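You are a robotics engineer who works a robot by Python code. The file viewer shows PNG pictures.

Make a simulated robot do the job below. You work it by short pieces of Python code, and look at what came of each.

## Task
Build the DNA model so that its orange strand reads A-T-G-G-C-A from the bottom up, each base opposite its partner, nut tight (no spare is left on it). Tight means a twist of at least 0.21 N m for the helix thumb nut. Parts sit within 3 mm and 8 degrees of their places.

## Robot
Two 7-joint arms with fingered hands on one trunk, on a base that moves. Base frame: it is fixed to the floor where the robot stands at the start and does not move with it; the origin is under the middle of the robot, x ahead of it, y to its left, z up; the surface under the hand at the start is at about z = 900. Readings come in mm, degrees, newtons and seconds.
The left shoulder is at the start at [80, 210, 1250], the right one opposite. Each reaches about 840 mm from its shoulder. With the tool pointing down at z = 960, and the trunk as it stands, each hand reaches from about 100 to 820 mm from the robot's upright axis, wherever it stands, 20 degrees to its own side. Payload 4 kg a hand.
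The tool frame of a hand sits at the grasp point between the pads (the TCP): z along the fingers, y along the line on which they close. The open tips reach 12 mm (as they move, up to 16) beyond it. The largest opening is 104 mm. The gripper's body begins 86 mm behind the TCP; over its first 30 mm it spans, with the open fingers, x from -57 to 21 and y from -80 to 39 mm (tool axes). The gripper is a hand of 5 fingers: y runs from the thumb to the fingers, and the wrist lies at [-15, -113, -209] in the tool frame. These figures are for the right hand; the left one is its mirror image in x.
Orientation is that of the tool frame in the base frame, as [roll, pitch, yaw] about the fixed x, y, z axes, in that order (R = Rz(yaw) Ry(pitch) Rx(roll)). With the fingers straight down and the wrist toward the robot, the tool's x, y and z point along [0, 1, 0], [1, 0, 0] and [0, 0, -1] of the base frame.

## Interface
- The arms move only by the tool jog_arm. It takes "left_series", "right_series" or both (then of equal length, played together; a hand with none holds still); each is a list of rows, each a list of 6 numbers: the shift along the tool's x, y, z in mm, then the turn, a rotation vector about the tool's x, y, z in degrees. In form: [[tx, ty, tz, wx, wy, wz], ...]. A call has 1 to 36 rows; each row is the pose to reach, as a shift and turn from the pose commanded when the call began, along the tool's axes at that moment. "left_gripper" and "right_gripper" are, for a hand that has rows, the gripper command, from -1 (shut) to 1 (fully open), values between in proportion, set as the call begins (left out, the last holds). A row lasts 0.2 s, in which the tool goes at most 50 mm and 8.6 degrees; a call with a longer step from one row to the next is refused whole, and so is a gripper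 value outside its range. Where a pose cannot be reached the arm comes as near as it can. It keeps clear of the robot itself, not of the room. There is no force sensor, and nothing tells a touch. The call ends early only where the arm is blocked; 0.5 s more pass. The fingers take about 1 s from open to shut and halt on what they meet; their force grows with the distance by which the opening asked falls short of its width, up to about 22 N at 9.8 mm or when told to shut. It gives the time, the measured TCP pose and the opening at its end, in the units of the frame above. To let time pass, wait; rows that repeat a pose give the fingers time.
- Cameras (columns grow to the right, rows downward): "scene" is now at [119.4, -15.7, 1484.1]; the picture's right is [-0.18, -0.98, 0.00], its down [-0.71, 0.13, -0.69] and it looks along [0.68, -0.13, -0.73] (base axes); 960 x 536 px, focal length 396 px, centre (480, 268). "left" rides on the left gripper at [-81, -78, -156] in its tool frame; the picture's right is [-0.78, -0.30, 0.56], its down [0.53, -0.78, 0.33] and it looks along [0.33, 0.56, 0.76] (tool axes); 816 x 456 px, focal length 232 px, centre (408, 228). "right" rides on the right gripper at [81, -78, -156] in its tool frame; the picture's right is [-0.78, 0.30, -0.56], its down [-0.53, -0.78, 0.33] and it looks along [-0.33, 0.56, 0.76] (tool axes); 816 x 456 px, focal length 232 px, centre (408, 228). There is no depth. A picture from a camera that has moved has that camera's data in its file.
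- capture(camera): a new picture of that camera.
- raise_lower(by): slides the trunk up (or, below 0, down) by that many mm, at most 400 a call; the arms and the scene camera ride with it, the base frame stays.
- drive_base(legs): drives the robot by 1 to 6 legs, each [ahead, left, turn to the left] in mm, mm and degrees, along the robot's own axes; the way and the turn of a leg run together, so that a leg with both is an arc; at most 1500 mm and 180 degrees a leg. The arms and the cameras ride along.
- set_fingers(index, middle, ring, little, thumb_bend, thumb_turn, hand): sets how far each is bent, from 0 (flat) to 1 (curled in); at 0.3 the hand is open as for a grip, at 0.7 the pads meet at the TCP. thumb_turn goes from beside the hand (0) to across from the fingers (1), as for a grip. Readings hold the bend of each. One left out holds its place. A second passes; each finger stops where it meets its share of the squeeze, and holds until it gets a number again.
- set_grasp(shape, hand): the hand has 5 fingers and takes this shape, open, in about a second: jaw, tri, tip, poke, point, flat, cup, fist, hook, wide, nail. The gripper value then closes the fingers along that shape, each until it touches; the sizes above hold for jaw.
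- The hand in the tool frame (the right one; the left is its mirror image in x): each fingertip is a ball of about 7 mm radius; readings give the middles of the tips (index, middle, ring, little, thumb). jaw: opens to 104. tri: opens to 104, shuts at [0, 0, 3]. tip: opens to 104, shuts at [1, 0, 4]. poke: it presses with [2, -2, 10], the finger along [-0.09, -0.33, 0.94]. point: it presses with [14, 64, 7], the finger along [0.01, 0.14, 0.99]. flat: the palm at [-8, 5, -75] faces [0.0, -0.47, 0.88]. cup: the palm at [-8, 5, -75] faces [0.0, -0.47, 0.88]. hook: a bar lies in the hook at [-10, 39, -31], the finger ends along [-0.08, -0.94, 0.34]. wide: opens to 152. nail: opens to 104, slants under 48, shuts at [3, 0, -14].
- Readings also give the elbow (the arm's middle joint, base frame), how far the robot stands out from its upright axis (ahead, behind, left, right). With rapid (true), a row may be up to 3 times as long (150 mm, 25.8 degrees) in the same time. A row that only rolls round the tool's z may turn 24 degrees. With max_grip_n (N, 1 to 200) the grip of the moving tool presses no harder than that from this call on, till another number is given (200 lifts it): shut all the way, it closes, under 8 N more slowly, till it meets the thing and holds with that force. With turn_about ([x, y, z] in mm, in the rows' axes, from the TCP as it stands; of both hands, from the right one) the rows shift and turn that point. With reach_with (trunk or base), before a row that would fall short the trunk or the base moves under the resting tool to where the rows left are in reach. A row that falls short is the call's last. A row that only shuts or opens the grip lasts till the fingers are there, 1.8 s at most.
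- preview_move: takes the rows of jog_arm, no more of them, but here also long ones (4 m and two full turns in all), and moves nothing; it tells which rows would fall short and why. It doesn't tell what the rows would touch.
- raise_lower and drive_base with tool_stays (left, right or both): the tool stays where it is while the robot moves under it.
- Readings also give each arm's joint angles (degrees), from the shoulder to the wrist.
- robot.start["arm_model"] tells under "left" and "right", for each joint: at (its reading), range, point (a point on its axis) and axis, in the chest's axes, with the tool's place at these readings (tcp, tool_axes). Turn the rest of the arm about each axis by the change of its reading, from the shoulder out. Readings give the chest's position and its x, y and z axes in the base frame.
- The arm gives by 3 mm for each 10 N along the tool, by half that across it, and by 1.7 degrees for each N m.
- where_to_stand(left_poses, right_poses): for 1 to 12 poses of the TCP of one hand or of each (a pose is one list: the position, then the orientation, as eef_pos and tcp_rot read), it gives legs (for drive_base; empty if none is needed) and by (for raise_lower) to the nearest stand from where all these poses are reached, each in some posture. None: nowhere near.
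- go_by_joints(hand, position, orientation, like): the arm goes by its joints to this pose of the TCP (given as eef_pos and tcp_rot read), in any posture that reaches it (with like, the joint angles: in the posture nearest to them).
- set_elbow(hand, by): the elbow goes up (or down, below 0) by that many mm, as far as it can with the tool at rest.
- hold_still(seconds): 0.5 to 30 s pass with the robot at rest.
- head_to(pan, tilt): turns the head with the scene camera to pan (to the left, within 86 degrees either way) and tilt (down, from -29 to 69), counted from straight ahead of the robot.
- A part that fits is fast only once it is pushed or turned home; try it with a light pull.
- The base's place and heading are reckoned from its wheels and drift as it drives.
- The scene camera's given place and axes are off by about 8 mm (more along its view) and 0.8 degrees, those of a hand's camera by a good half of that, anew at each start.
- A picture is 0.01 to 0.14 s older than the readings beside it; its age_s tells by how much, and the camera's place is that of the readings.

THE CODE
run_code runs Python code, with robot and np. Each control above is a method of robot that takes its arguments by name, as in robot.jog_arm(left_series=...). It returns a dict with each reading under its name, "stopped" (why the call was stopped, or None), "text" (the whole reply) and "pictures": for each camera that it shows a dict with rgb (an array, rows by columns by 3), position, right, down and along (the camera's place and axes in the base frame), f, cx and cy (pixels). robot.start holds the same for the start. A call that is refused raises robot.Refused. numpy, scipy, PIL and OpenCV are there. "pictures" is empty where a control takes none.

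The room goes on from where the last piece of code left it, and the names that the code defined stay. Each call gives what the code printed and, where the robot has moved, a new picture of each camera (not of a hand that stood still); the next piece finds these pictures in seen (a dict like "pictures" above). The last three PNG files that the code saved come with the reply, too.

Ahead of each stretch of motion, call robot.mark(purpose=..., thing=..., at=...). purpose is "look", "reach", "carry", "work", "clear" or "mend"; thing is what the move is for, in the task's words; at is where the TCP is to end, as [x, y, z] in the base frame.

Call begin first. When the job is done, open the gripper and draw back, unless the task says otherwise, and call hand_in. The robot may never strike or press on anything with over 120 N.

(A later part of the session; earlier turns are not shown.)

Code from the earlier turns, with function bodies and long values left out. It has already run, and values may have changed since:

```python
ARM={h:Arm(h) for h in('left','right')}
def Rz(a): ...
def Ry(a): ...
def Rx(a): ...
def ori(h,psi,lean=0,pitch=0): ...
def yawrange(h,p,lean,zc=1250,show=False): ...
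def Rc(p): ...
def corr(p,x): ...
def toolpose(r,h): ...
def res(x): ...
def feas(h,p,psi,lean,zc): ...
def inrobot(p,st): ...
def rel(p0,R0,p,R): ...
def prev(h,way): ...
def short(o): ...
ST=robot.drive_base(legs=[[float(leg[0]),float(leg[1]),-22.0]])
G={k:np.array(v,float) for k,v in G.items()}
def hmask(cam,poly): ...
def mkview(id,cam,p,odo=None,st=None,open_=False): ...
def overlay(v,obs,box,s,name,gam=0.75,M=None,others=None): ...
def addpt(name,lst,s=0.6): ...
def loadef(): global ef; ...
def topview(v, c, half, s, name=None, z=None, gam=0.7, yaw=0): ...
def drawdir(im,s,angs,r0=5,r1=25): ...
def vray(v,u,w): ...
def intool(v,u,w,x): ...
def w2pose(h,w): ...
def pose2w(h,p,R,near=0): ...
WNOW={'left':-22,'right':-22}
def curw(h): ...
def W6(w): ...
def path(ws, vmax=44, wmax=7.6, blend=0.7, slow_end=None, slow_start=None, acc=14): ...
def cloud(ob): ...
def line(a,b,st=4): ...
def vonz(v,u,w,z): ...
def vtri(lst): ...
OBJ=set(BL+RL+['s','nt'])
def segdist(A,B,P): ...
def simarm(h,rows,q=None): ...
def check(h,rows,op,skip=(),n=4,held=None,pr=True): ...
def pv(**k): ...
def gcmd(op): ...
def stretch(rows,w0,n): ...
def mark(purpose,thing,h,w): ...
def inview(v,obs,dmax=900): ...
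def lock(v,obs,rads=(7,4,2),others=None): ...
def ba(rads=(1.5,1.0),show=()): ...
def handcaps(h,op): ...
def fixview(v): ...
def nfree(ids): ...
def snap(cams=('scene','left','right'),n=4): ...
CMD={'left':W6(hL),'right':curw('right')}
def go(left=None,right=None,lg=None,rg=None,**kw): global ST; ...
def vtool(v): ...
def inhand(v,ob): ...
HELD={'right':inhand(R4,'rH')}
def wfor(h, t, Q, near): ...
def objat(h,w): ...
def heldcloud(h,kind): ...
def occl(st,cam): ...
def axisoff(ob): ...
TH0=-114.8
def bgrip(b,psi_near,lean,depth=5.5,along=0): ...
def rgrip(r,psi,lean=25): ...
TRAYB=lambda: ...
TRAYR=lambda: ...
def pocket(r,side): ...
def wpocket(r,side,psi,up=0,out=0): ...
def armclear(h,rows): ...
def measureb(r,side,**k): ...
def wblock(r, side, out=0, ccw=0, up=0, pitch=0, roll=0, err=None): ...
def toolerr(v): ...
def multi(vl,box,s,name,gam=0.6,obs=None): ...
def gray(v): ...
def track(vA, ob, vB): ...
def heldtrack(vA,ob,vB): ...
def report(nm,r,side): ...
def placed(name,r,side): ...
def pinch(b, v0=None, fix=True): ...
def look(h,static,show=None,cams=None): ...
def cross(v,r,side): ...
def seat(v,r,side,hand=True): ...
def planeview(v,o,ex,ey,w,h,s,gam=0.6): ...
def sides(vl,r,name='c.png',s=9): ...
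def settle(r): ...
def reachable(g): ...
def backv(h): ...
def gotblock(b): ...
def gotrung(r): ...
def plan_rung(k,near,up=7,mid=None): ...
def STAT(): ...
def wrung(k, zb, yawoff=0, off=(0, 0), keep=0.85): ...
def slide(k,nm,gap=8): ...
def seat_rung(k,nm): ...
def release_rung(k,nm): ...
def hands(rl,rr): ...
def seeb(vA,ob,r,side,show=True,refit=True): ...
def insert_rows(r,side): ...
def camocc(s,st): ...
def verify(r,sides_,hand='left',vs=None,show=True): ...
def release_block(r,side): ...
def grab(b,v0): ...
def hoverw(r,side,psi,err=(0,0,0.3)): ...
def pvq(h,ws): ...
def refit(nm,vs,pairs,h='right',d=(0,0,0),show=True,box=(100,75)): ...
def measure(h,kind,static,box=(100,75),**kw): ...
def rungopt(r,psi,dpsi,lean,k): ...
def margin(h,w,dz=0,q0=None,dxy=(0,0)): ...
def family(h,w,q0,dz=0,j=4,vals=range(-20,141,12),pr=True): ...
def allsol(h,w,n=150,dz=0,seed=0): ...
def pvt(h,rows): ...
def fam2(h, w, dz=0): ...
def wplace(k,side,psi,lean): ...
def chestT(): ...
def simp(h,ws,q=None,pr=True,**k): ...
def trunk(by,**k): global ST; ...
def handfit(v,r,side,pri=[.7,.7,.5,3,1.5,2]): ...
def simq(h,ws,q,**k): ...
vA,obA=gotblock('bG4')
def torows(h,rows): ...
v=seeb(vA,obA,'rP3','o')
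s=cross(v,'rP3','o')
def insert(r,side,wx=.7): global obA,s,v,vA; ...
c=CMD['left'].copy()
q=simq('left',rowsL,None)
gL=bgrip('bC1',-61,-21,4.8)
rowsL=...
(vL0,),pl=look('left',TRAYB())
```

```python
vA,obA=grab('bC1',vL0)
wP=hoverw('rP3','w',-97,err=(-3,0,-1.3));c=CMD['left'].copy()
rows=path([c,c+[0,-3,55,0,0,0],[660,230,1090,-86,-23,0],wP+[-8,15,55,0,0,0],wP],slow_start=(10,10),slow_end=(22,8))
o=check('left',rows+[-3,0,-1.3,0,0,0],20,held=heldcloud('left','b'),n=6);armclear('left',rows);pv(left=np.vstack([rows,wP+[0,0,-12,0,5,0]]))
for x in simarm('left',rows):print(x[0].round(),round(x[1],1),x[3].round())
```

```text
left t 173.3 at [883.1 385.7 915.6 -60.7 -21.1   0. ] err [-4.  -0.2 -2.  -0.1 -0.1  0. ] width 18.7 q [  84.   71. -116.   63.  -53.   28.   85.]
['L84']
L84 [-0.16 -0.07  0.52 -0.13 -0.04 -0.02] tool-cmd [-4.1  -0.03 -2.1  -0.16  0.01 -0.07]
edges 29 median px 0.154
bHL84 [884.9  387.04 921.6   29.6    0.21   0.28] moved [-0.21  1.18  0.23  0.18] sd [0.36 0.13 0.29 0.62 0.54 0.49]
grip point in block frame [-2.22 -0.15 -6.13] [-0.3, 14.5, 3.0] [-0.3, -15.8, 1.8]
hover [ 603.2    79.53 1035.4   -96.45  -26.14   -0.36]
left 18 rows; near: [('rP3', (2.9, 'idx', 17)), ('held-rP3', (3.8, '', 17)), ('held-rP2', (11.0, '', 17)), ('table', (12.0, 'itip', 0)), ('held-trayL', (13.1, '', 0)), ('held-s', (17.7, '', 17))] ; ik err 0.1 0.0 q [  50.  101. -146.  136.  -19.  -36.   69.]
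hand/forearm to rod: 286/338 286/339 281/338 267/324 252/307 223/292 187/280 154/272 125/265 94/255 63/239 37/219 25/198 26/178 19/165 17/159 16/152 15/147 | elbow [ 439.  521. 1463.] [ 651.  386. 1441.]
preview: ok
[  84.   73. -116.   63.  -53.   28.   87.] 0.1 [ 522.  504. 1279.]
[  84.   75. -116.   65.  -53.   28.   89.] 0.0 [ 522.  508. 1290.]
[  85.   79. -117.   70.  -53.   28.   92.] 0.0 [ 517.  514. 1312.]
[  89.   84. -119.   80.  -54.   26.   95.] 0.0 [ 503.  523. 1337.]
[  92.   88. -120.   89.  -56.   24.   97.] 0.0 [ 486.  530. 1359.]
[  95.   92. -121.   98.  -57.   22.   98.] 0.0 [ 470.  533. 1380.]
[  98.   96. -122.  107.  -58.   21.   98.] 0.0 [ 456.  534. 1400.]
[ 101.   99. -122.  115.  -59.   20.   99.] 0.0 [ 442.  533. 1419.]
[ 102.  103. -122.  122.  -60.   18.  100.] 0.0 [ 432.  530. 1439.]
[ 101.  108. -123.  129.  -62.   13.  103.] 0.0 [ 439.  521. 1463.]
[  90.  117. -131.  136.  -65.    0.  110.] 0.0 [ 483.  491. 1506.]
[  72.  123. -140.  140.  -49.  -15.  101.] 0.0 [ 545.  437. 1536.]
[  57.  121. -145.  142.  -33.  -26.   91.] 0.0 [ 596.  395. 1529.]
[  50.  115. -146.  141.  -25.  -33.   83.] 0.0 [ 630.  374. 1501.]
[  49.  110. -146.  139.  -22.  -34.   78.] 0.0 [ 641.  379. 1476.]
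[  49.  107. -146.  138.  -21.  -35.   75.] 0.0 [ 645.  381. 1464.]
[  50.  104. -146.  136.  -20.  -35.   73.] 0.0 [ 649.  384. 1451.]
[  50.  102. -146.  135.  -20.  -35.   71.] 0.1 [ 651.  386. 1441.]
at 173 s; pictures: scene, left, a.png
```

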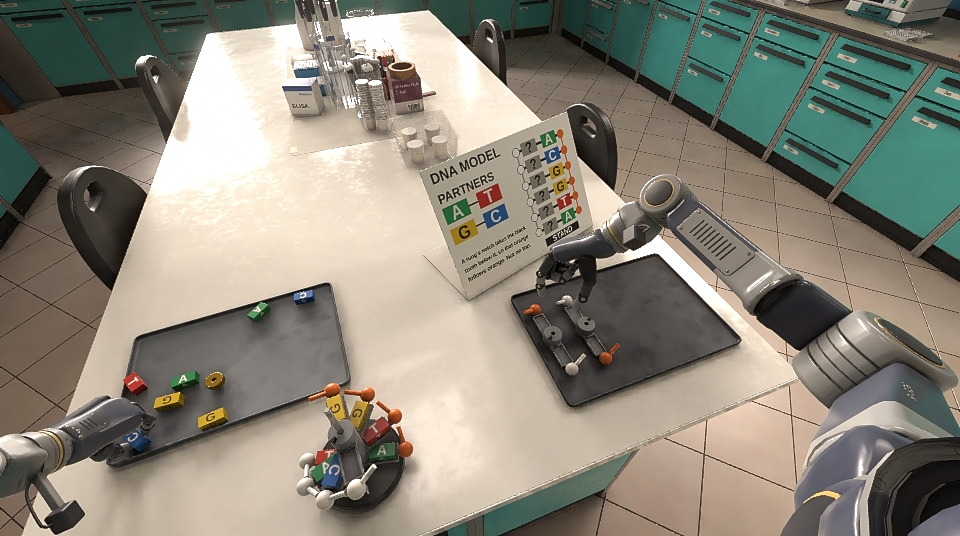

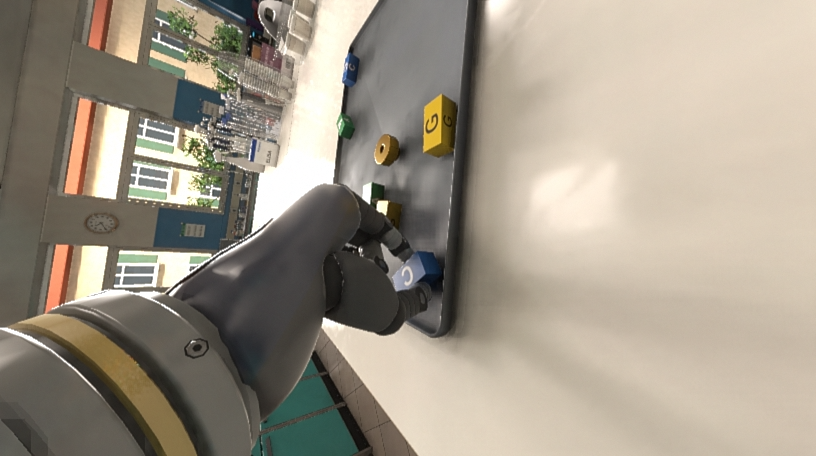

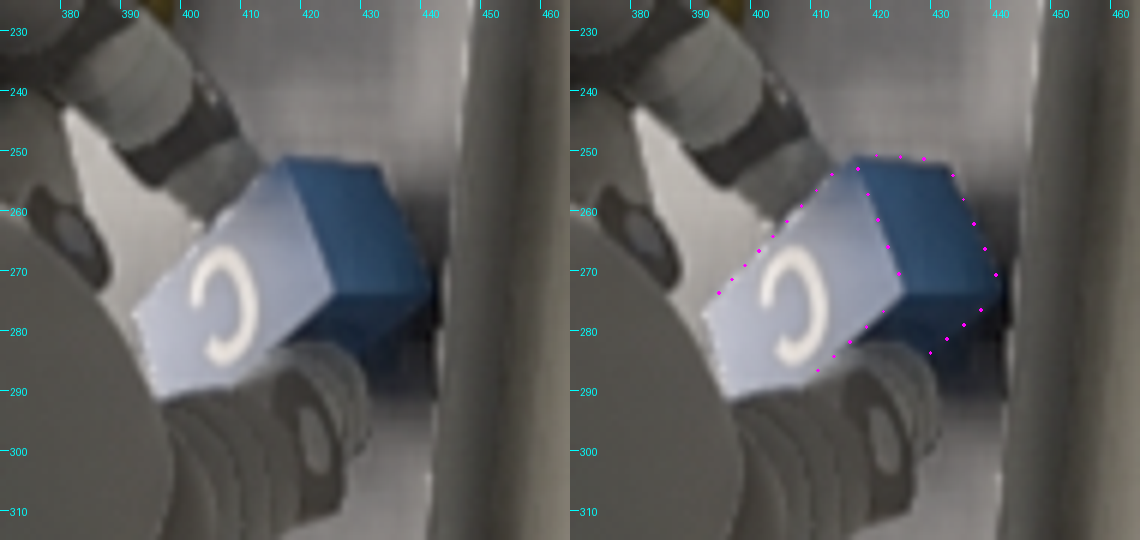

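```python
rows=path([c,c+[0,-3,55,0,0,0],[680,210,1070,-88,-22,0],wP+[-3,12,42,0,2,0],wP],slow_start=(10,10),slow_end=(22,8))
o=check('left',rows+[-3,0,-1.3,0,0,0],20,held=heldcloud('left','b'),n=6);armclear('left',rows);simq('left',rows,None)
if pv(left=np.vstack([rows,wP+[0,0,-12,0,5,0]])) and o[0][1][0]>2.3:
    mark('carry','base C','left',wP);go(left=rows);print(ST['left_elbow'])
    v=seeb(vA,obA,'rP3','w');s=cross(v,'rP3','w')
```

```text
left 17 rows; near: [('rP3', (2.9, 'idx', 16)), ('held-rP3', (3.8, '', 16)), ('held-rP2', (11.0, '', 16)), ('s', (11.4, 'ring', 11)), ('table', (12.2, 'itip', 0)), ('held-trayL', (13.2, '', 0))] ; ik err 0.1 0.0 q [  50.  101. -146.  136.  -19.  -36.   69.]
hand/forearm to rod: 286/338 286/340 280/336 263/320 245/299 211/281 171/265 134/251 98/238 64/223 33/206 10/189 16/175 16/164 15/158 15/152 15/147 | elbow [ 475.  521. 1441.] [ 651.  387. 1441.]
  n 15 err 0.0 marg 1.0 min|q6| 2 max step 21 end [  50.  102. -146.  135.  -20.  -35.   71.] [ 651.  387. 1441.]
preview: ok
left t 180.5 at [ 602.5   79.3 1035.5  -96.3  -26.    -0.1] err [-0.7 -0.3  0.1  0.1  0.1  0.3] width 17.8 q [  37.  -23.  -25.  136. -152.   90.   87.]
[270.0, 212.5, 1092.1]
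['L85']
letter shift px [0.07 0.01] turn 0.87 scale -0.021 match 0.936 -> tool [-0.02 -0.01  0.07]
n [-1.46 -1.33  0.6  -0.03 -0.07 -0.18] tool-cmd [-2.84 -1.87  0.36 -0.04  0.06  0.25] rung [0.33 0.09] 0.29
bH bottom off pocket (out, ccw, up) [ 0.36  2.14 11.09] yaw 0.38 roll,pitch 0.28 4.94
['S86']
edges 28 median px 0.164
[28] [0.43 0.33 0.38 0.57 0.61 0.49]
bX bottom off pocket (out, ccw, up) [ 0.35  2.26 11.07] yaw 1.38 roll,pitch 0.17 4.63
at 180 s; pictures: scene, left, a.png, b.png
```

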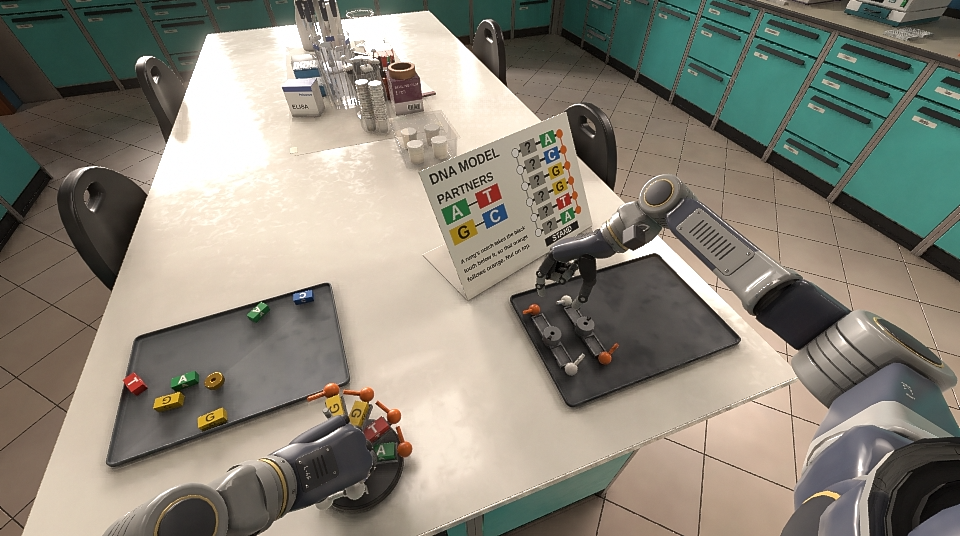

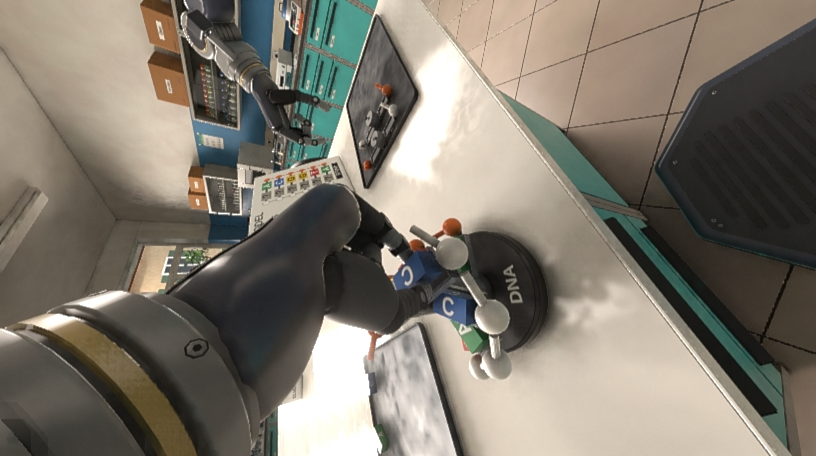

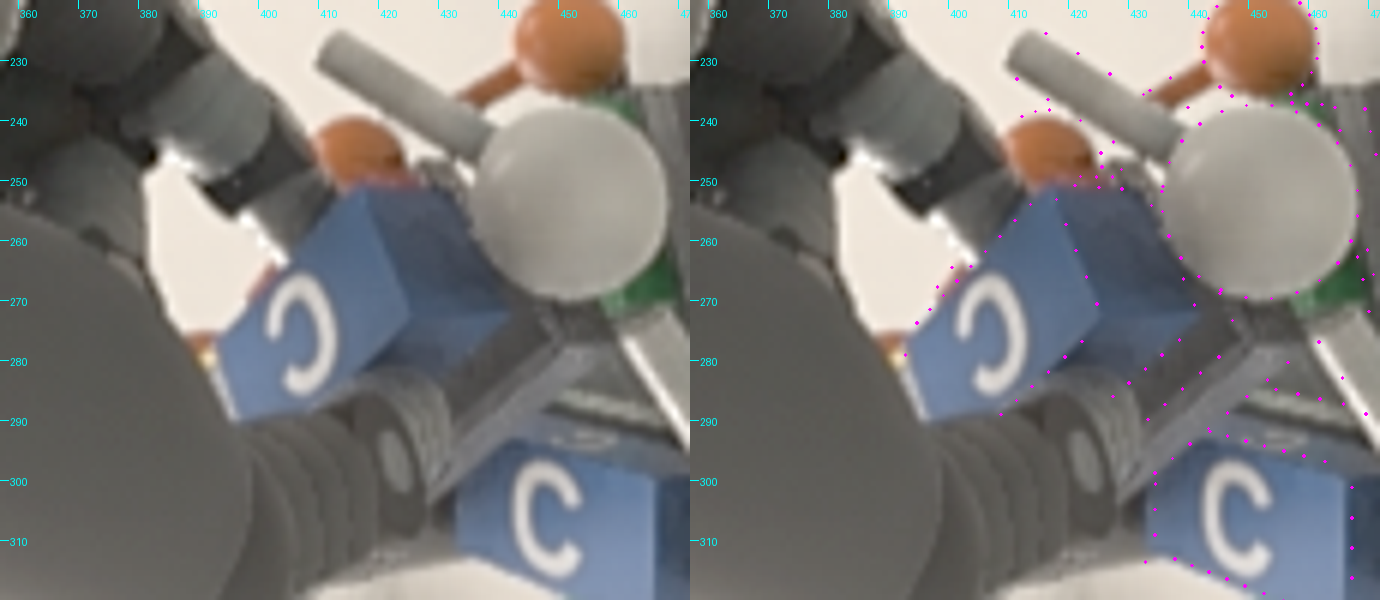

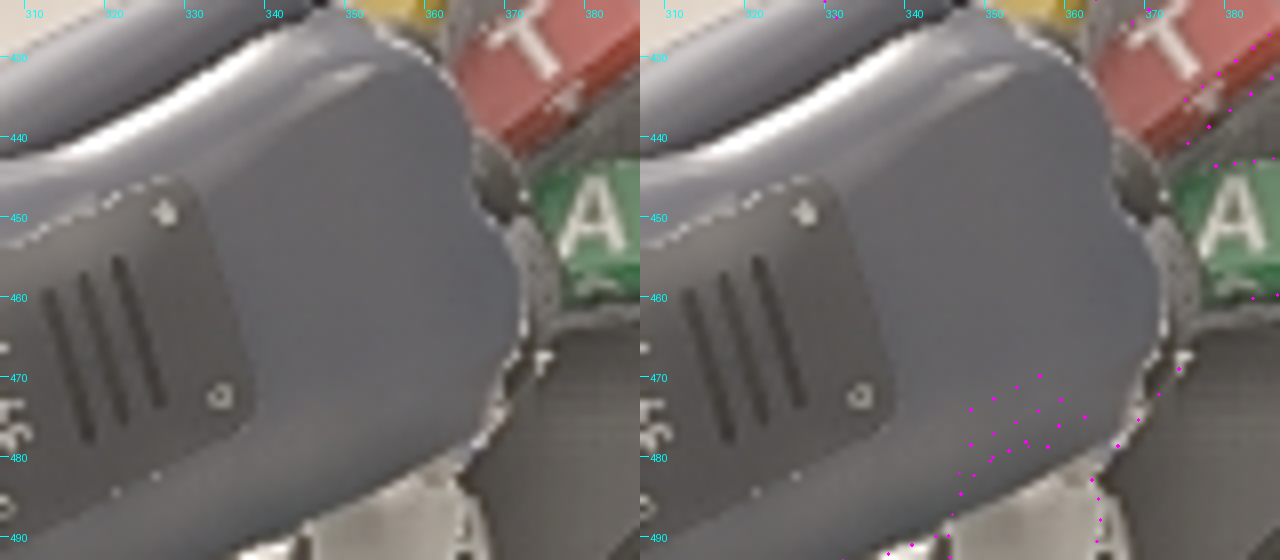

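```python
insert('rP3','w',.6)
```

```text
[[  1.8   2.1  -3.5  -1.   -0.2  -0.1]
 [  1.1   2.2 -11.7  -1.    4.8  -0.2]]
preview: ok
left t 182.1 at [ 601.3   82.6 1023.9  -97.2  -21.4   -0.6] err [-3.   0.9  0.1  0.2 -0.   0. ] width 17.9 q [  38.  -19.  -24.  133. -149.   95.   89.]
['L87']
letter shift px [-1.22 -0.02] turn 3.18 scale -0.004 match 0.993 -> tool [ 0.41  0.01 -1.18]
n [-0.56 -1.2   1.06  0.04 -0.04 -0.05] tool-cmd [-3.   -0.13  0.75  0.22 -0.02  0.06] rung [0.33 0.09] 0.29
bH bottom off pocket (out, ccw, up) [ 0.69 -1.69  0.84] yaw 0.26 roll,pitch -0.19 0.08
['S88']
rung moved [-0.48 -0.42  0.2  -2.75  1.   -1.21] n [-0.57 -1.22  0.87  0.03 -0.1  -0.05]
block bottom in rung frame (out,ccw,up) [0.69 0.28 1.21] tilt [-0.88 -1.38  0.  ]
at 182 s; pictures: scene, left, a.png, b.png
```

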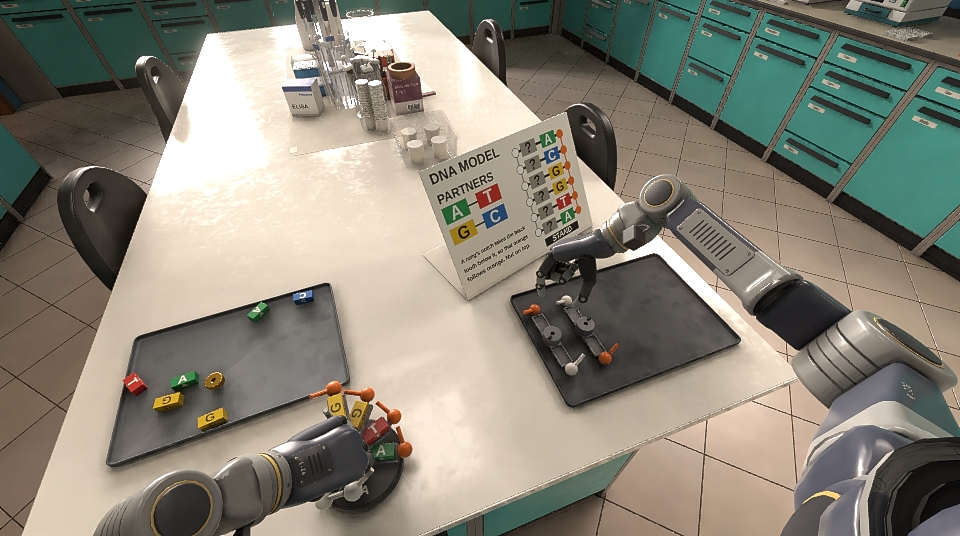

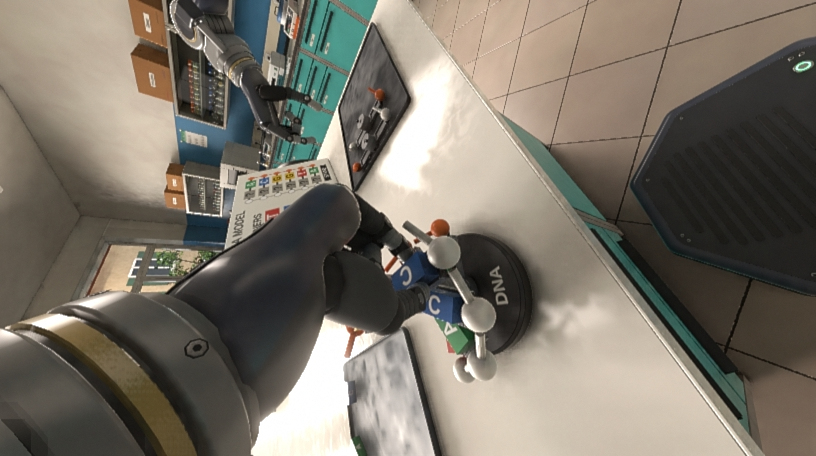

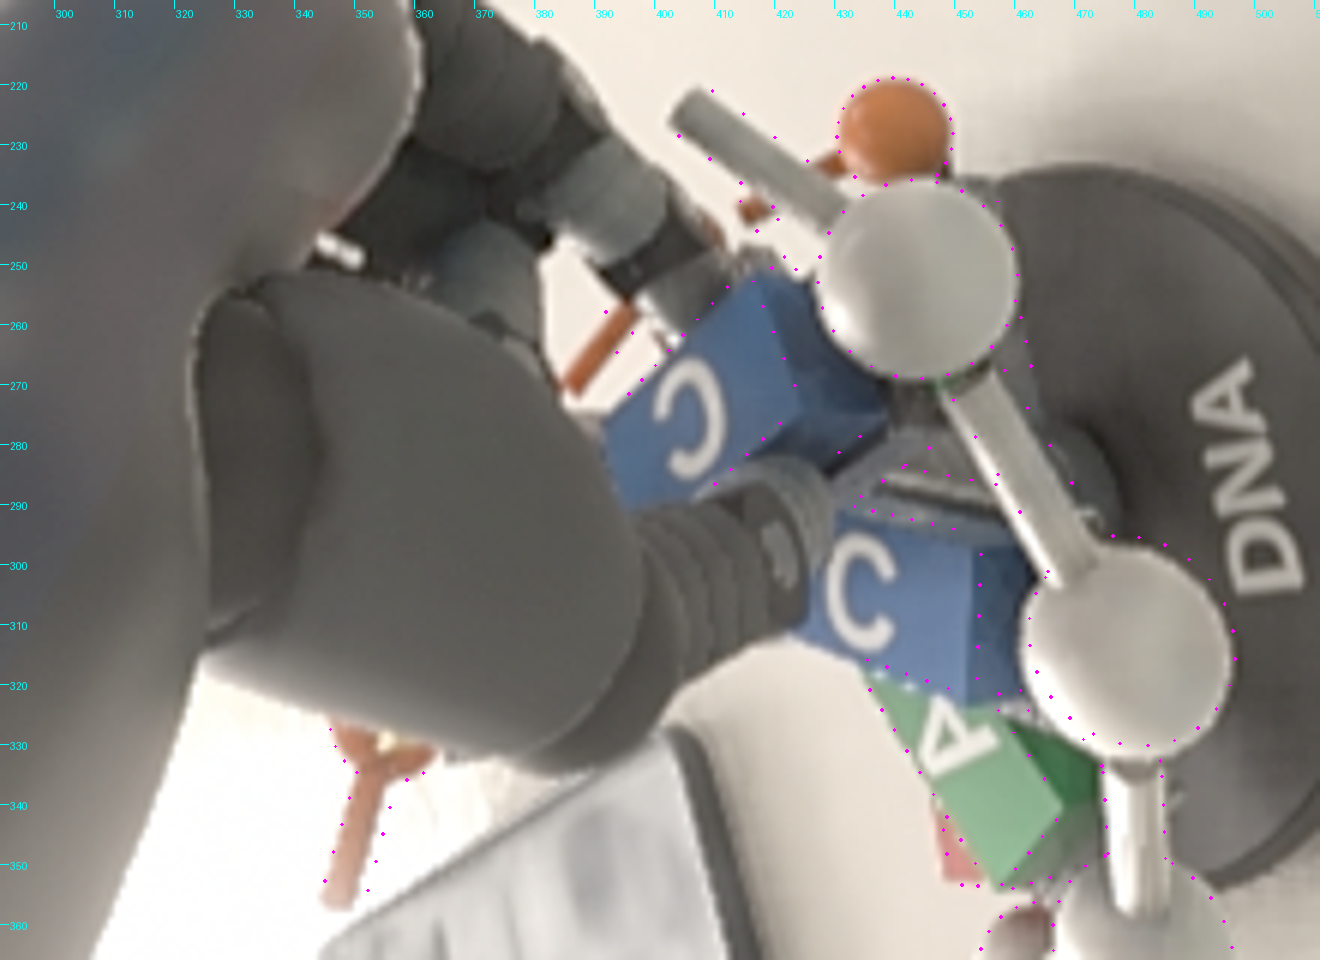

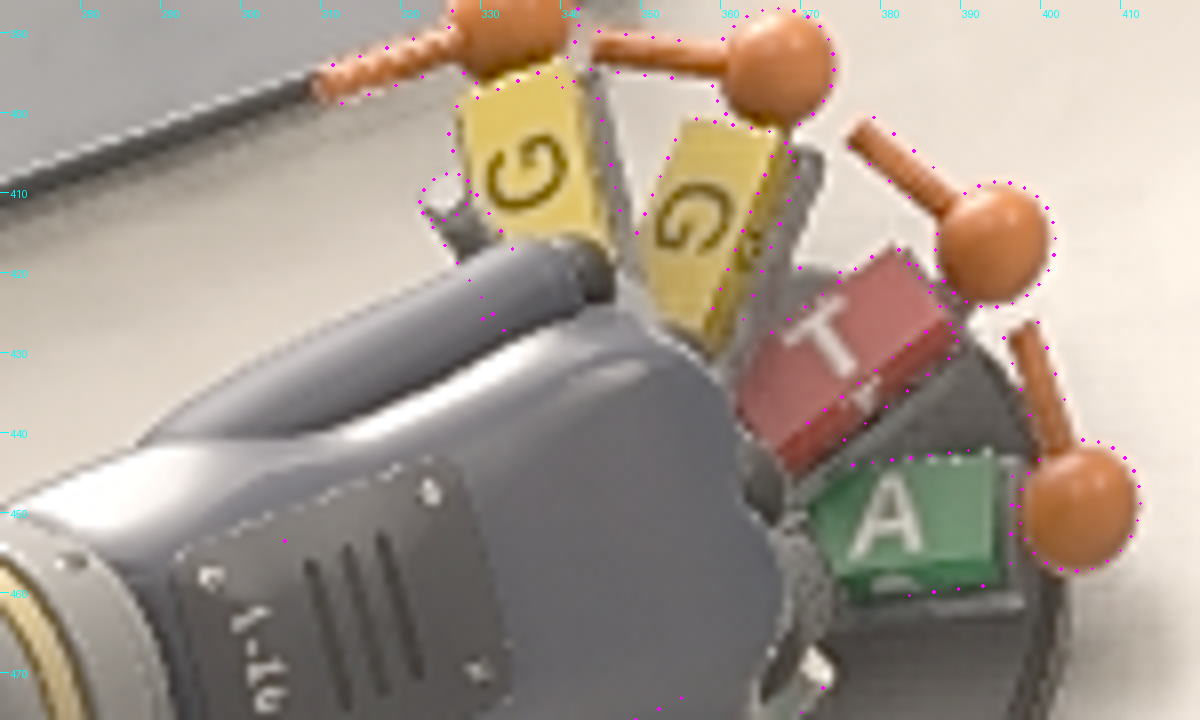

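```python
d=Rz(TH0+108+180)@[0,1.6,0];go(left=[CMD['left']+np.r_[d,0,0,0]])
v=seeb(vA,obA,'rP3','w',show=False,refit=False);s=seat(v,'rP3','w');print(G['rX'][3]-TH0-108)
```

```text
left t 182.6 at [ 601.9   81.1 1023.4  -97.2  -21.3   -0.6] err [-2.2  0.9 -0.4  0.2  0.1  0. ] width 18.9 q [  38.  -19.  -24.  132. -149.   95.   90.]
['L89']
letter shift px [-1.08  0.01] turn 3.61 scale 0.002 match 0.992 -> tool [ 0.36 -0.02 -1.05]
n [-0.88 -0.22  0.89 -0.   -0.05  0.06] tool-cmd [-3.26  0.57  0.25  0.28 -0.01  0.06] rung [0.33 0.09] 0.29
bH bottom off pocket (out, ccw, up) [ 1.04 -0.79  0.2 ] yaw 0.32 roll,pitch -0.19 0.07
['S90']
rung moved [-1.24 -0.29  0.11 -1.99 -0.62 -1.94] n [-0.88 -0.62 -0.07 -0.1  -0.11  0.24]
block bottom in rung frame (out,ccw,up) [0.56 0.48 0.58] tilt [-1.86  0.06  0.  ]
-1.700276619841091
at 183 s; pictures: scene, a.png, b.png
```

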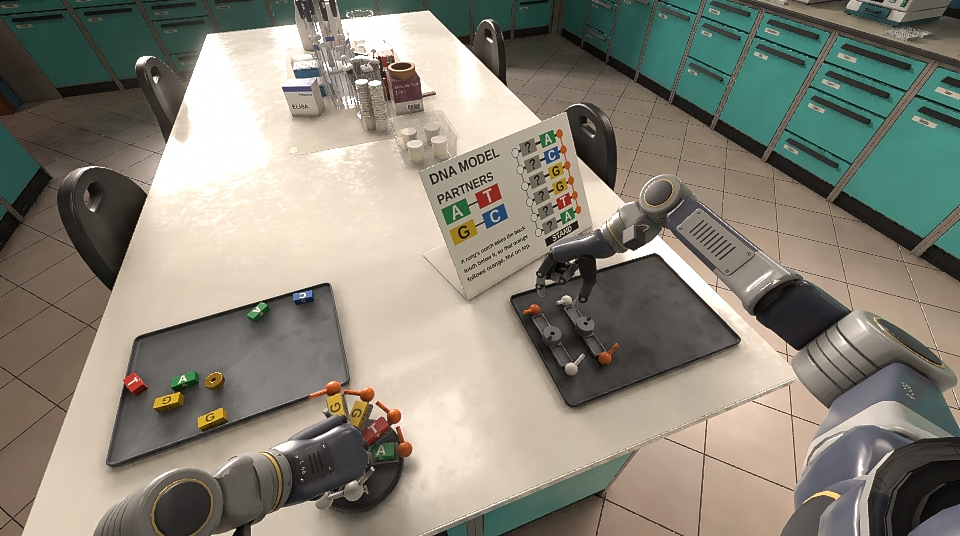

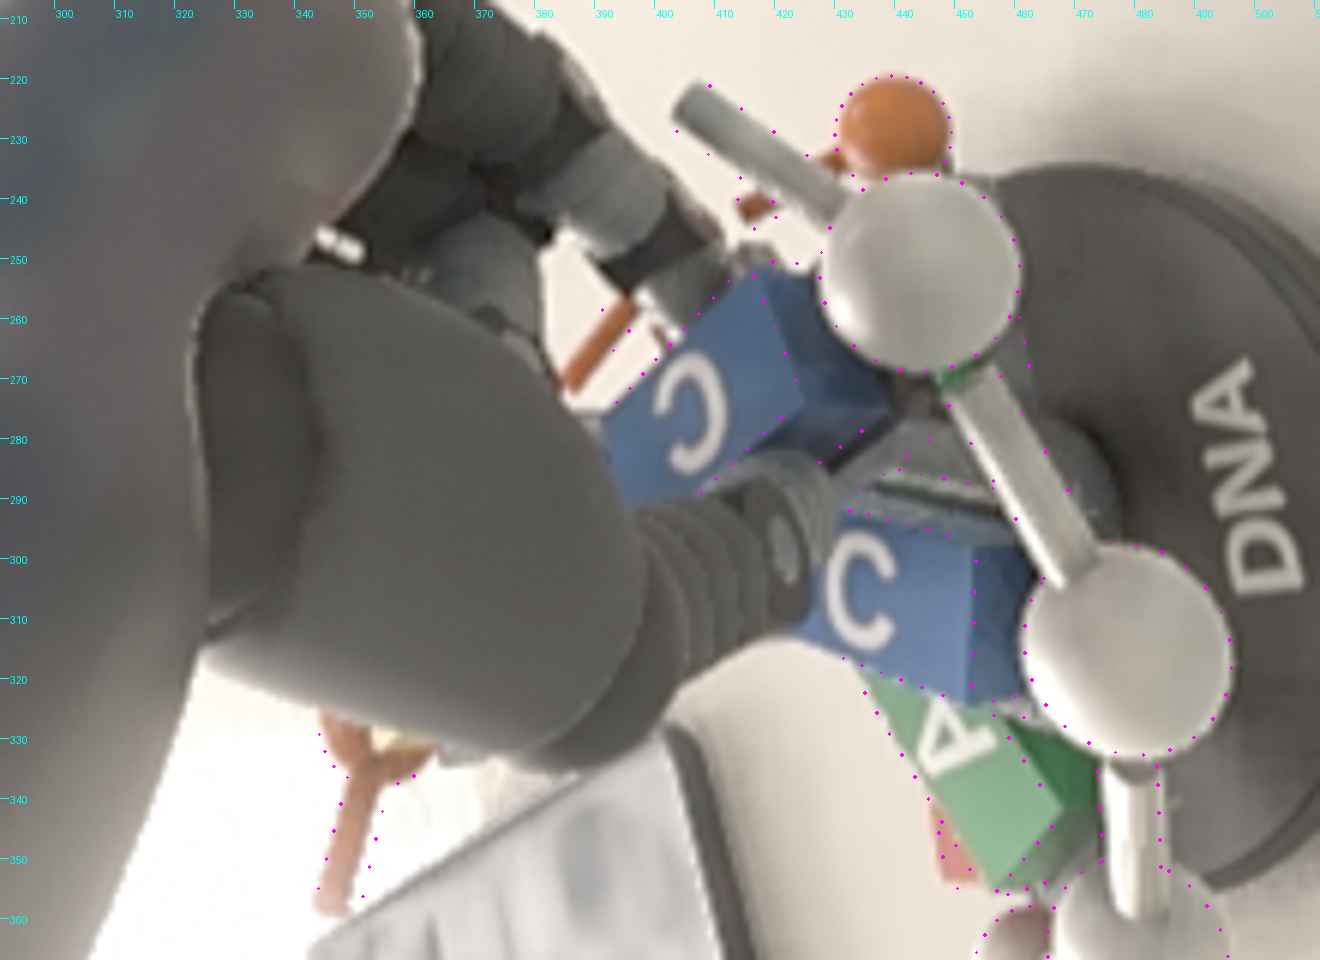

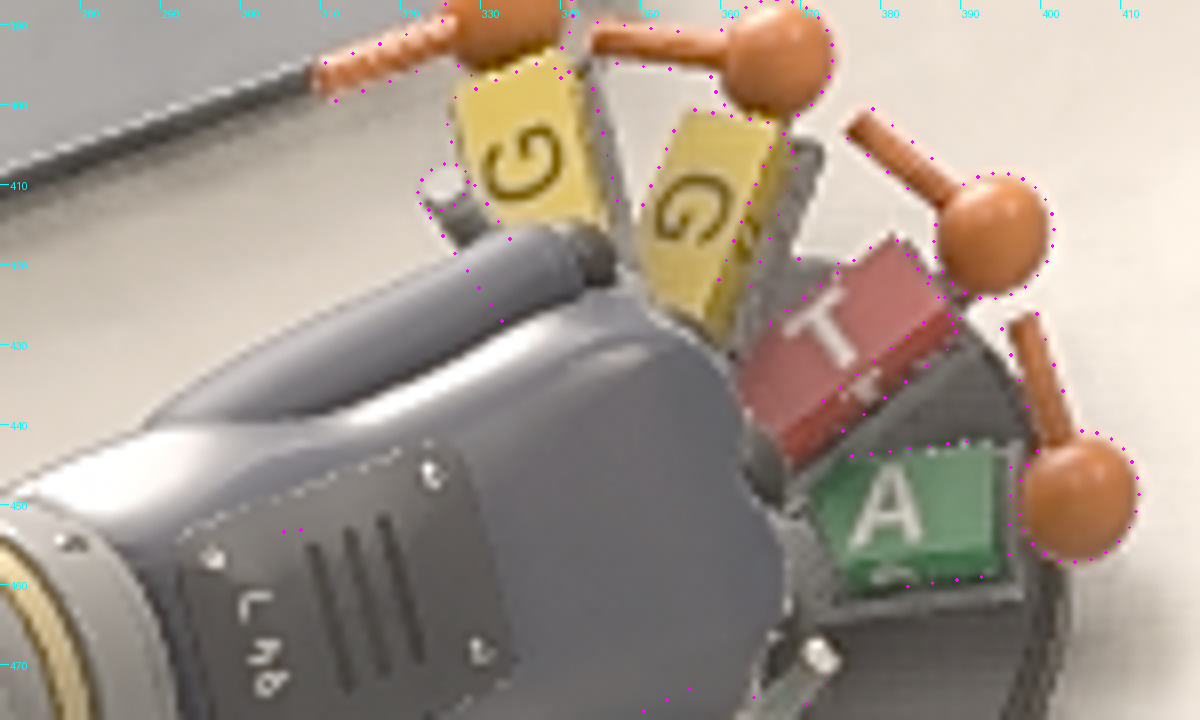

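```python
G['rP3'][3]=G['rX'][3];release_block('rP3','w')
c=CMD['left'].copy()
def arm2(h,rows,q=None,pr=True):
    sm=simarm(h,rows,q);P=np.vstack([cloud(o)[::4] for o in OBJ if o=='s' or o[:2]=='rP']);c_,Rch=chestT();out=[]
    for x in sm:
        pt=ARM[h].fk(x[0])[3]@Rch.T+c_;A=np.array([pt[1],pt[3]]);B=np.array([pt[3],pt[5]]);d=segdist(A,B,P).min(1)-60
        out.append((d.min(),min(pt[3][2],pt[5][2])-60-904))
        if pr:print(x[0].round(),round(x[1],1),x[3].round(),'arm-model',d.round())
    return np.min(out,axis=0)
gL=bgrip('bC3',-15,8,4.8);hL=gL+[0,0,105,0,0,0];print(gL)
rowsL=path([c,c+backv('left')*45,[620,200,1085,-85,-15,0],[800,200,1080,-50,0,0],hL],slow_start=(12,10))
o=check('left',rowsL,30,n=6);arm2('left',rowsL);pv(left=rowsL)
```

```text
left t 183.6 at [ 600.4   80.5 1022.7  -97.3  -21.3   -0.6] err [-3.7  0.4 -1.1  0.1  0.1  0. ] width 28.6 q [  38.  -19.  -24.  132. -149.   95.   90.]
[1046.43   58.82  916.56  -15.29    8.      0.  ]
left 19 rows; near: [('bP3w', (3.6, 'ttip', 0)), ('rP3', (5.3, 'idx', 1)), ('s', (12.1, 'lit', 0)), ('bP2w', (19.2, 'ttip', 0)), ('rP2', (23.9, 'ttip', 0)), ('rP1', (44.3, 'ttip', 0))] ; ik err 168.1 21.4 q [-106.  -65.   84.   75.  -89.   24.  171.]
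[  38.  -17.  -25.  133. -149.   96.   91.] 0.0 [ 296.  219. 1079.] arm-model [236. 139.]
[  38.  -16.  -25.  135. -149.   98.   93.] 0.0 [ 300.  220. 1077.] arm-model [233. 148.]
[  39.  -14.  -25.  138. -147.  103.   97.] 0.0 [ 312.  221. 1073.] arm-model [223. 167.]
[  44.   -9.  -20.  139. -141.  111.   99.] 0.0 [ 336.  222. 1067.] arm-model [201. 172.]
[ -27.   -5.   59.  137. -131.  114.  105.] 0.1 [ 363.  254. 1062.] arm-model [197. 180.]
[ -69.  -20.  101.  132. -120.  105.  119.] 0.0 [ 382.  338. 1077.] arm-model [236. 215.]
[ -81.  -26.  110.  126. -120.  101.  127.] 0.0 [ 409.  364. 1087.] arm-model [241. 222.]
[ -90.  -31.  115.  120. -120.   97.  136.] 0.1 [ 437.  382. 1099.] arm-model [244. 224.]
[ -97.  -35.  118.  113. -121.   93.  143.] 0.0 [ 464.  392. 1110.] arm-model [244. 223.]
[-104.  -39.  121.  106. -123.   89.  150.] 0.0 [ 490.  396. 1121.] arm-model [242. 222.]
[-106.  -48.  114.   99. -119.   79.  161.] 0.0 [ 519.  423. 1155.] arm-model [271. 227.]
[-106.  -63.   99.   92. -110.   61.  171.] 8.3 [ 547.  461. 1222.] arm-model [309. 234.]
[-106.  -65.   95.   87. -105.   52.  171.] 33.1 [ 550.  465. 1232.] arm-model [311. 234.]
[-106.  -65.   92.   84. -102.   45.  171.] 59.9 [ 550.  466. 1233.] arm-model [311. 229.]
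[-106.  -65.   90.   81.  -99.   39.  171.] 88.6 [ 551.  466. 1234.] arm-model [312. 225.]
[-106.  -65.   87.   78.  -95.   33.  171.] 119.0 [ 551.  466. 1235.] arm-model [312. 221.]
[-106.  -65.   86.   77.  -92.   28.  171.] 144.8 [ 551.  466. 1235.] arm-model [312. 218.]
[-106.  -65.   84.   76.  -89.   25.  171.] 161.4 [ 551.  467. 1236.] arm-model [312. 216.]
[-106.  -65.   84.   75.  -89.   24.  171.] 168.1 [ 551.  467. 1236.] arm-model [312. 215.]
preview: ['row 12, 13, 14, 15, 16, 17, 18, 19 (row 12: joint 1, 7 at its end (1 is at the shoulder); short by 7.0 mm and 1.0 degrees; another posture of the arm reaches the last pose; with reach_with the robot looks for a place from which the rows are in reach)']
at 184 s; pictures: scene, left
```

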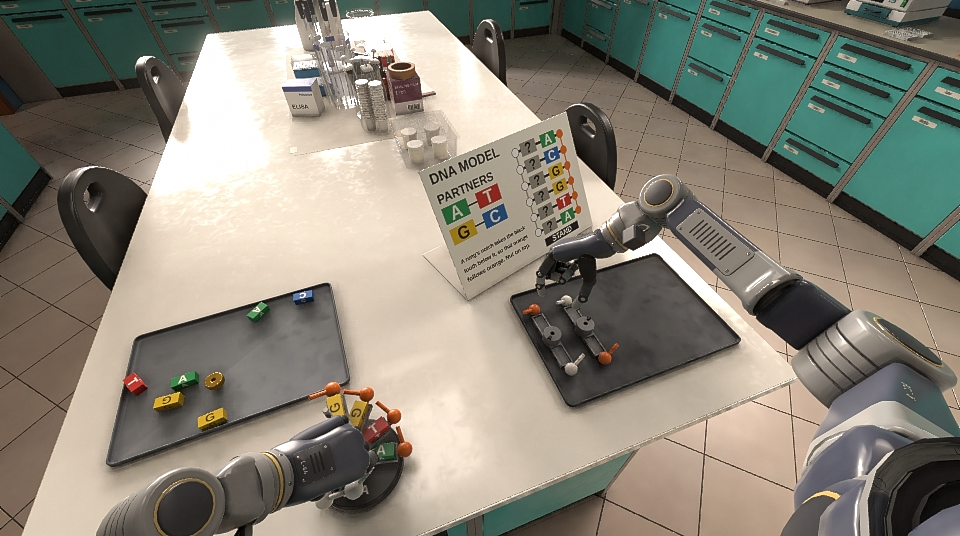

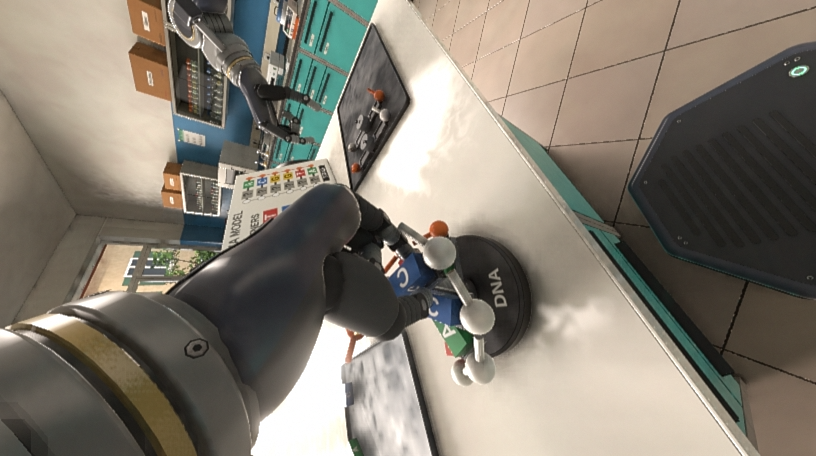

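```python
def worst(h,w,n=60,seed=0):
    c_,Rch=chestT();p,R=w2pose(h,W6(w));p=Rch.T@(p-c_);R=Rch.T@R;A=ARM[h];lo,hi=A.rng[:,0],A.rng[:,1];rs=np.random.RandomState(seed);out=[]
    P=np.vstack([cloud(o)[::6] for o in OBJ if o=='s' or o[:2]=='rP'])
    for i in range(n):
        q,e,er,pt=A.ik(p,R,lo+(hi-lo)*rs.rand(7),it=40,marg=0)
        if e<1 and er<.5:
            pt=pt@Rch.T+c_;d=segdist(np.array([pt[1],pt[3]]),np.array([pt[3],pt[5]]),P).min()-60;out.append((round(d),round(pt[3][2]-964),q.round(),pt[3].round()))
    out.sort(key=lambda a:a[0]);return out[0],min(o[1] for o in out)
c0=c+backv('left')*45
cands={'rev':[c0,[610,150,1075,-95,-22,0],[680,210,1075,-88,-22,0],[850,300,1020,-65,-20,0],[960,200,1020,-35,0,0],hL],
 'fwd':[c0,[600,150,1085,-95,-22,0],[700,165,1100,-90,-22,0],[860,130,1060,-70,-15,0],hL],
 'over':[c0,[590,90,1130,-97,-21,0],[720,90,1140,-90,-15,0],[880,80,1080,-60,-5,0],hL],
 'fwd2':[c0,[600,140,1080,-80,-15,0],[700,165,1100,-50,-5,0],[860,130,1060,-25,5,0],hL],
 'fwd3':[c0,[600,140,1080,-100,-5,0],[700,165,1100,-100,10,0],[860,130,1060,-70,10,0],hL]}
for n_,ws in cands.items():
    r_=path([c]+ws,slow_start=(12,10));print(n_,len(r_),pvt('left',r_)[0]);q=simq('left',r_,None)
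```

```text
rev 21 {'left hand would fall short': 'row 20, 21 (row 20: joint 5, 7 at its end (1 is at the shoulder); short by 9.0 mm and 1.0 degrees; another posture of the arm reaches the last pose; with reach_with the robot looks for a place from which the rows are in reach)'}
  n 20 err 6.2 marg 1.0 min|q6| 52 max step 31 end [  13.   66.   -3.   21. -163.   52.  171.] [ 662.  197. 1221.]
fwd 20 {'left hand would fall short': 'row 19, 20 (row 19: joint 5, 7 at its end (1 is at the shoulder); short by 6.0 mm and 2.0 degrees; another posture of the arm reaches the last pose; with reach_with the robot looks for a place from which the rows are in reach)'}
  n 19 err 6.2 marg 1.0 min|q6| 52 max step 46 end [  13.   66.   -3.   21. -163.   52.  171.] [ 662.  197. 1221.]
over 19 {'left hand would fall short': 'row 18, 19 (row 18: joint 5, 7 at its end (1 is at the shoulder); short by 6.0 mm and 2.0 degrees; another posture of the arm reaches the last pose; with reach_with the robot looks for a place from which the rows are in reach)'}
  n 18 err 6.2 marg 1.0 min|q6| 52 max step 18 end [  13.   66.   -3.   21. -163.   52.  171.] [ 662.  197. 1221.]
fwd2 20 {'left hand would fall short': 'row 17, 18, 19, 20 (row 17: joint 5, 7 at its end (1 is at the shoulder); short by 20.0 mm and 2.0 degrees; another posture of the arm reaches the last pose; with reach_with the robot looks for a place from which the rows are in reach)'}
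  n 19 err 6.2 marg 1.0 min|q6| 52 max step 14 end [  13.   66.   -3.   21. -163.   52.  171.] [ 662.  197. 1221.]
fwd3 20 {'left hand would fall short': 'row 8, 9, 10, 11, 12, 13, 14, 15, 16, 17, 18, 19, 20 (row 8: joint 1, 2 at its end (1 is at the shoulder); short by 12.0 mm and 1.0 degrees; another posture of the arm reaches the last pose; with reach_with the robot looks for a place from which the rows are in reach)'}
  n 19 err 168.1 marg 1.0 min|q6| 24 max step 103 end [-106.  -65.   84.   75.  -89.   24.  171.] [ 551.  467. 1236.]
at 184 s; pictures: scene
```

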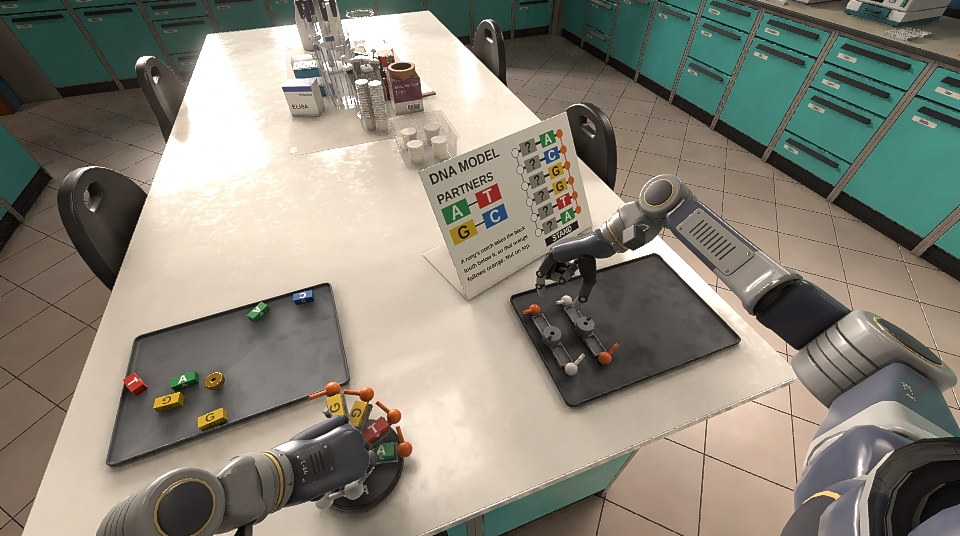

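```python
W1=np.array([850,150,1060,-62,-12,0.])
r1=path([c,c0,[600,145,1085,-92,-21,0],[700,170,1100,-80,-20,0],W1],slow_start=(12,10))
o=check('left',r1,30,n=5);print(pvt('left',r1));print(arm2('left',r1));q1=simarm('left',r1)[-1][0]
fam=family('left',W1,q1,j=2,vals=range(-140,11,10))
for f_ in fam[:7]:
    print(f_[1].round(),f_[3].round(),end=' ');simq('left',[W1,hL],f_[1])
```

```text
left 12 rows; near: [('bP3w', (3.6, 'ttip', 0)), ('rP3', (5.3, 'idx', 1)), ('s', (12.1, 'lit', 0)), ('bP2w', (19.3, 'ttip', 0)), ('rP2', (23.9, 'ttip', 0))] ; ik err 0.1 0.0 q [  36.   31.  -20.   93. -146.   90.  130.]
({'every row is in reach': ''}, 12)
[  38.  -17.  -25.  133. -149.   96.   91.] 0.0 [ 296.  219. 1079.] arm-model [236. 139.]
[  38.  -16.  -25.  135. -149.   98.   93.] 0.0 [ 300.  220. 1077.] arm-model [233. 148.]
[  39.  -14.  -25.  138. -147.  103.   97.] 0.0 [ 311.  221. 1074.] arm-model [224. 168.]
[  43.  -10.  -20.  141. -142.  110.   97.] 0.0 [ 330.  220. 1069.] arm-model [206. 177.]
[  47.   -2.  -18.  138. -137.  114.  102.] 0.0 [ 371.  233. 1061.] arm-model [177. 165.]
[  47.    7.  -18.  132. -137.  112.  108.] 0.0 [ 412.  252. 1060.] arm-model [156. 149.]
[  46.   13.  -19.  125. -138.  108.  114.] 0.0 [ 444.  266. 1064.] arm-model [142. 138.]
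[  43.   19.  -19.  117. -141.  103.  119.] 0.0 [ 470.  274. 1070.] arm-model [133. 130.]
[  40.   24.  -20.  108. -143.   98.  123.] 0.0 [ 495.  278. 1078.] arm-model [126. 125.]
[  38.   28.  -20.  100. -145.   94.  127.] 0.0 [ 515.  280. 1086.] arm-model [123. 122.]
[  37.   30.  -20.   95. -146.   91.  129.] 0.0 [ 528.  280. 1092.] arm-model [121. 121.]
[  36.   31.  -20.   93. -146.   90.  130.] 0.1 [ 532.  279. 1094.] arm-model [121. 120.]
[120.23  96.36]
[  50.  114. -140.   93.  -20.    7.  117.] 7.0 [ 629.  377. 1496.]
[  56.  108. -130.   93.  -65.   13.  155.] 16.1 [ 622.  411. 1465.]
[  62.  100. -120.   93.  -82.   21.  164.] 8.4 [ 613.  440. 1425.]
[  66.   91. -110.   93.  -93.   31.  165.] 7.3 [ 601.  461. 1374.]
[  69.   81. -100.   93. -101.   42.  163.] 9.4 [ 587.  469. 1317.]
[  70.   70.  -90.   93. -109.   52.  159.] 13.2 [ 573.  462. 1259.]
[  69.   60.  -80.   93. -116.   62.  154.] 17.7 [ 561.  441. 1208.]
[  66.   51.  -70.   93. -122.   70.  150.] 22.5 [ 551.  413. 1169.]
[  62.   45.  -60.   93. -128.   76.  145.] 27.0 [ 544.  383. 1140.]
[  56.   39.  -50.   93. -133.   81.  141.] 30.8 [ 540.  354. 1121.]
[  50.   36.  -40.   93. -138.   84.  137.] 26.3 [ 536.  328. 1108.]
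[  43.   33.  -30.   93. -142.   87.  133.] 22.1 [ 534.  303. 1100.]
[  36.   31.  -20.   93. -146.   90.  130.] 18.3 [ 533.  281. 1094.]
[  29.   30.  -10.   93. -149.   92.  127.] 14.5 [ 532.  259. 1091.]
[  22.   30.    0.   93. -153.   94.  123.] 10.8 [ 531.  238. 1090.]
[  14.   30.   10.   93. -157.   95.  120.] 7.0 [ 531.  217. 1091.]
[  50.  114. -140.   93.  -20.    7.  117.] [ 629.  377. 1496.]   n 10 err 8.0 marg 1.0 min|q6| 7 max step 18 end [  18.   84. -146.   19.  -21.   33.  171.] [ 699.  227. 1348.]
[  56.  108. -130.   93.  -65.   13.  155.] [ 622.  411. 1465.]   n 10 err 8.0 marg 1.0 min|q6| 13 max step 12 end [  18.   84. -146.   19.  -21.   33.  171.] [ 699.  227. 1348.]
[  62.  100. -120.   93.  -82.   21.  164.] [ 613.  440. 1425.]   n 10 err 8.0 marg 1.0 min|q6| 17 max step 13 end [  18.   84. -146.   19.  -21.   33.  171.] [ 699.  227. 1348.]
[  66.   91. -110.   93.  -93.   31.  165.] [ 601.  461. 1374.]   n 10 err 6.2 marg 1.0 min|q6| 32 max step 19 end [  13.   66.   -3.   21. -163.   52.  171.] [ 662.  197. 1221.]
[  69.   81. -100.   93. -101.   42.  163.] [ 587.  469. 1317.]   n 10 err 6.2 marg 1.0 min|q6| 42 max step 19 end [  13.   66.   -3.   21. -163.   52.  171.] [ 662.  197. 1221.]
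[  70.   70.  -90.   93. -109.   52.  159.] [ 573.  462. 1259.]   n 10 err 6.2 marg 1.0 min|q6| 52 max step 19 end [  13.   66.   -3.   21. -163.   52.  171.] [ 662.  197. 1221.]
[  69.   60.  -80.   93. -116.   62.  154.] [ 561.  441. 1208.]   n 10 err 6.2 marg 1.0 min|q6| 52 max step 19 end [  13.   66.   -3.   21. -163.   52.  171.] [ 662.  197. 1221.]
at 184 s; pictures: scene
```

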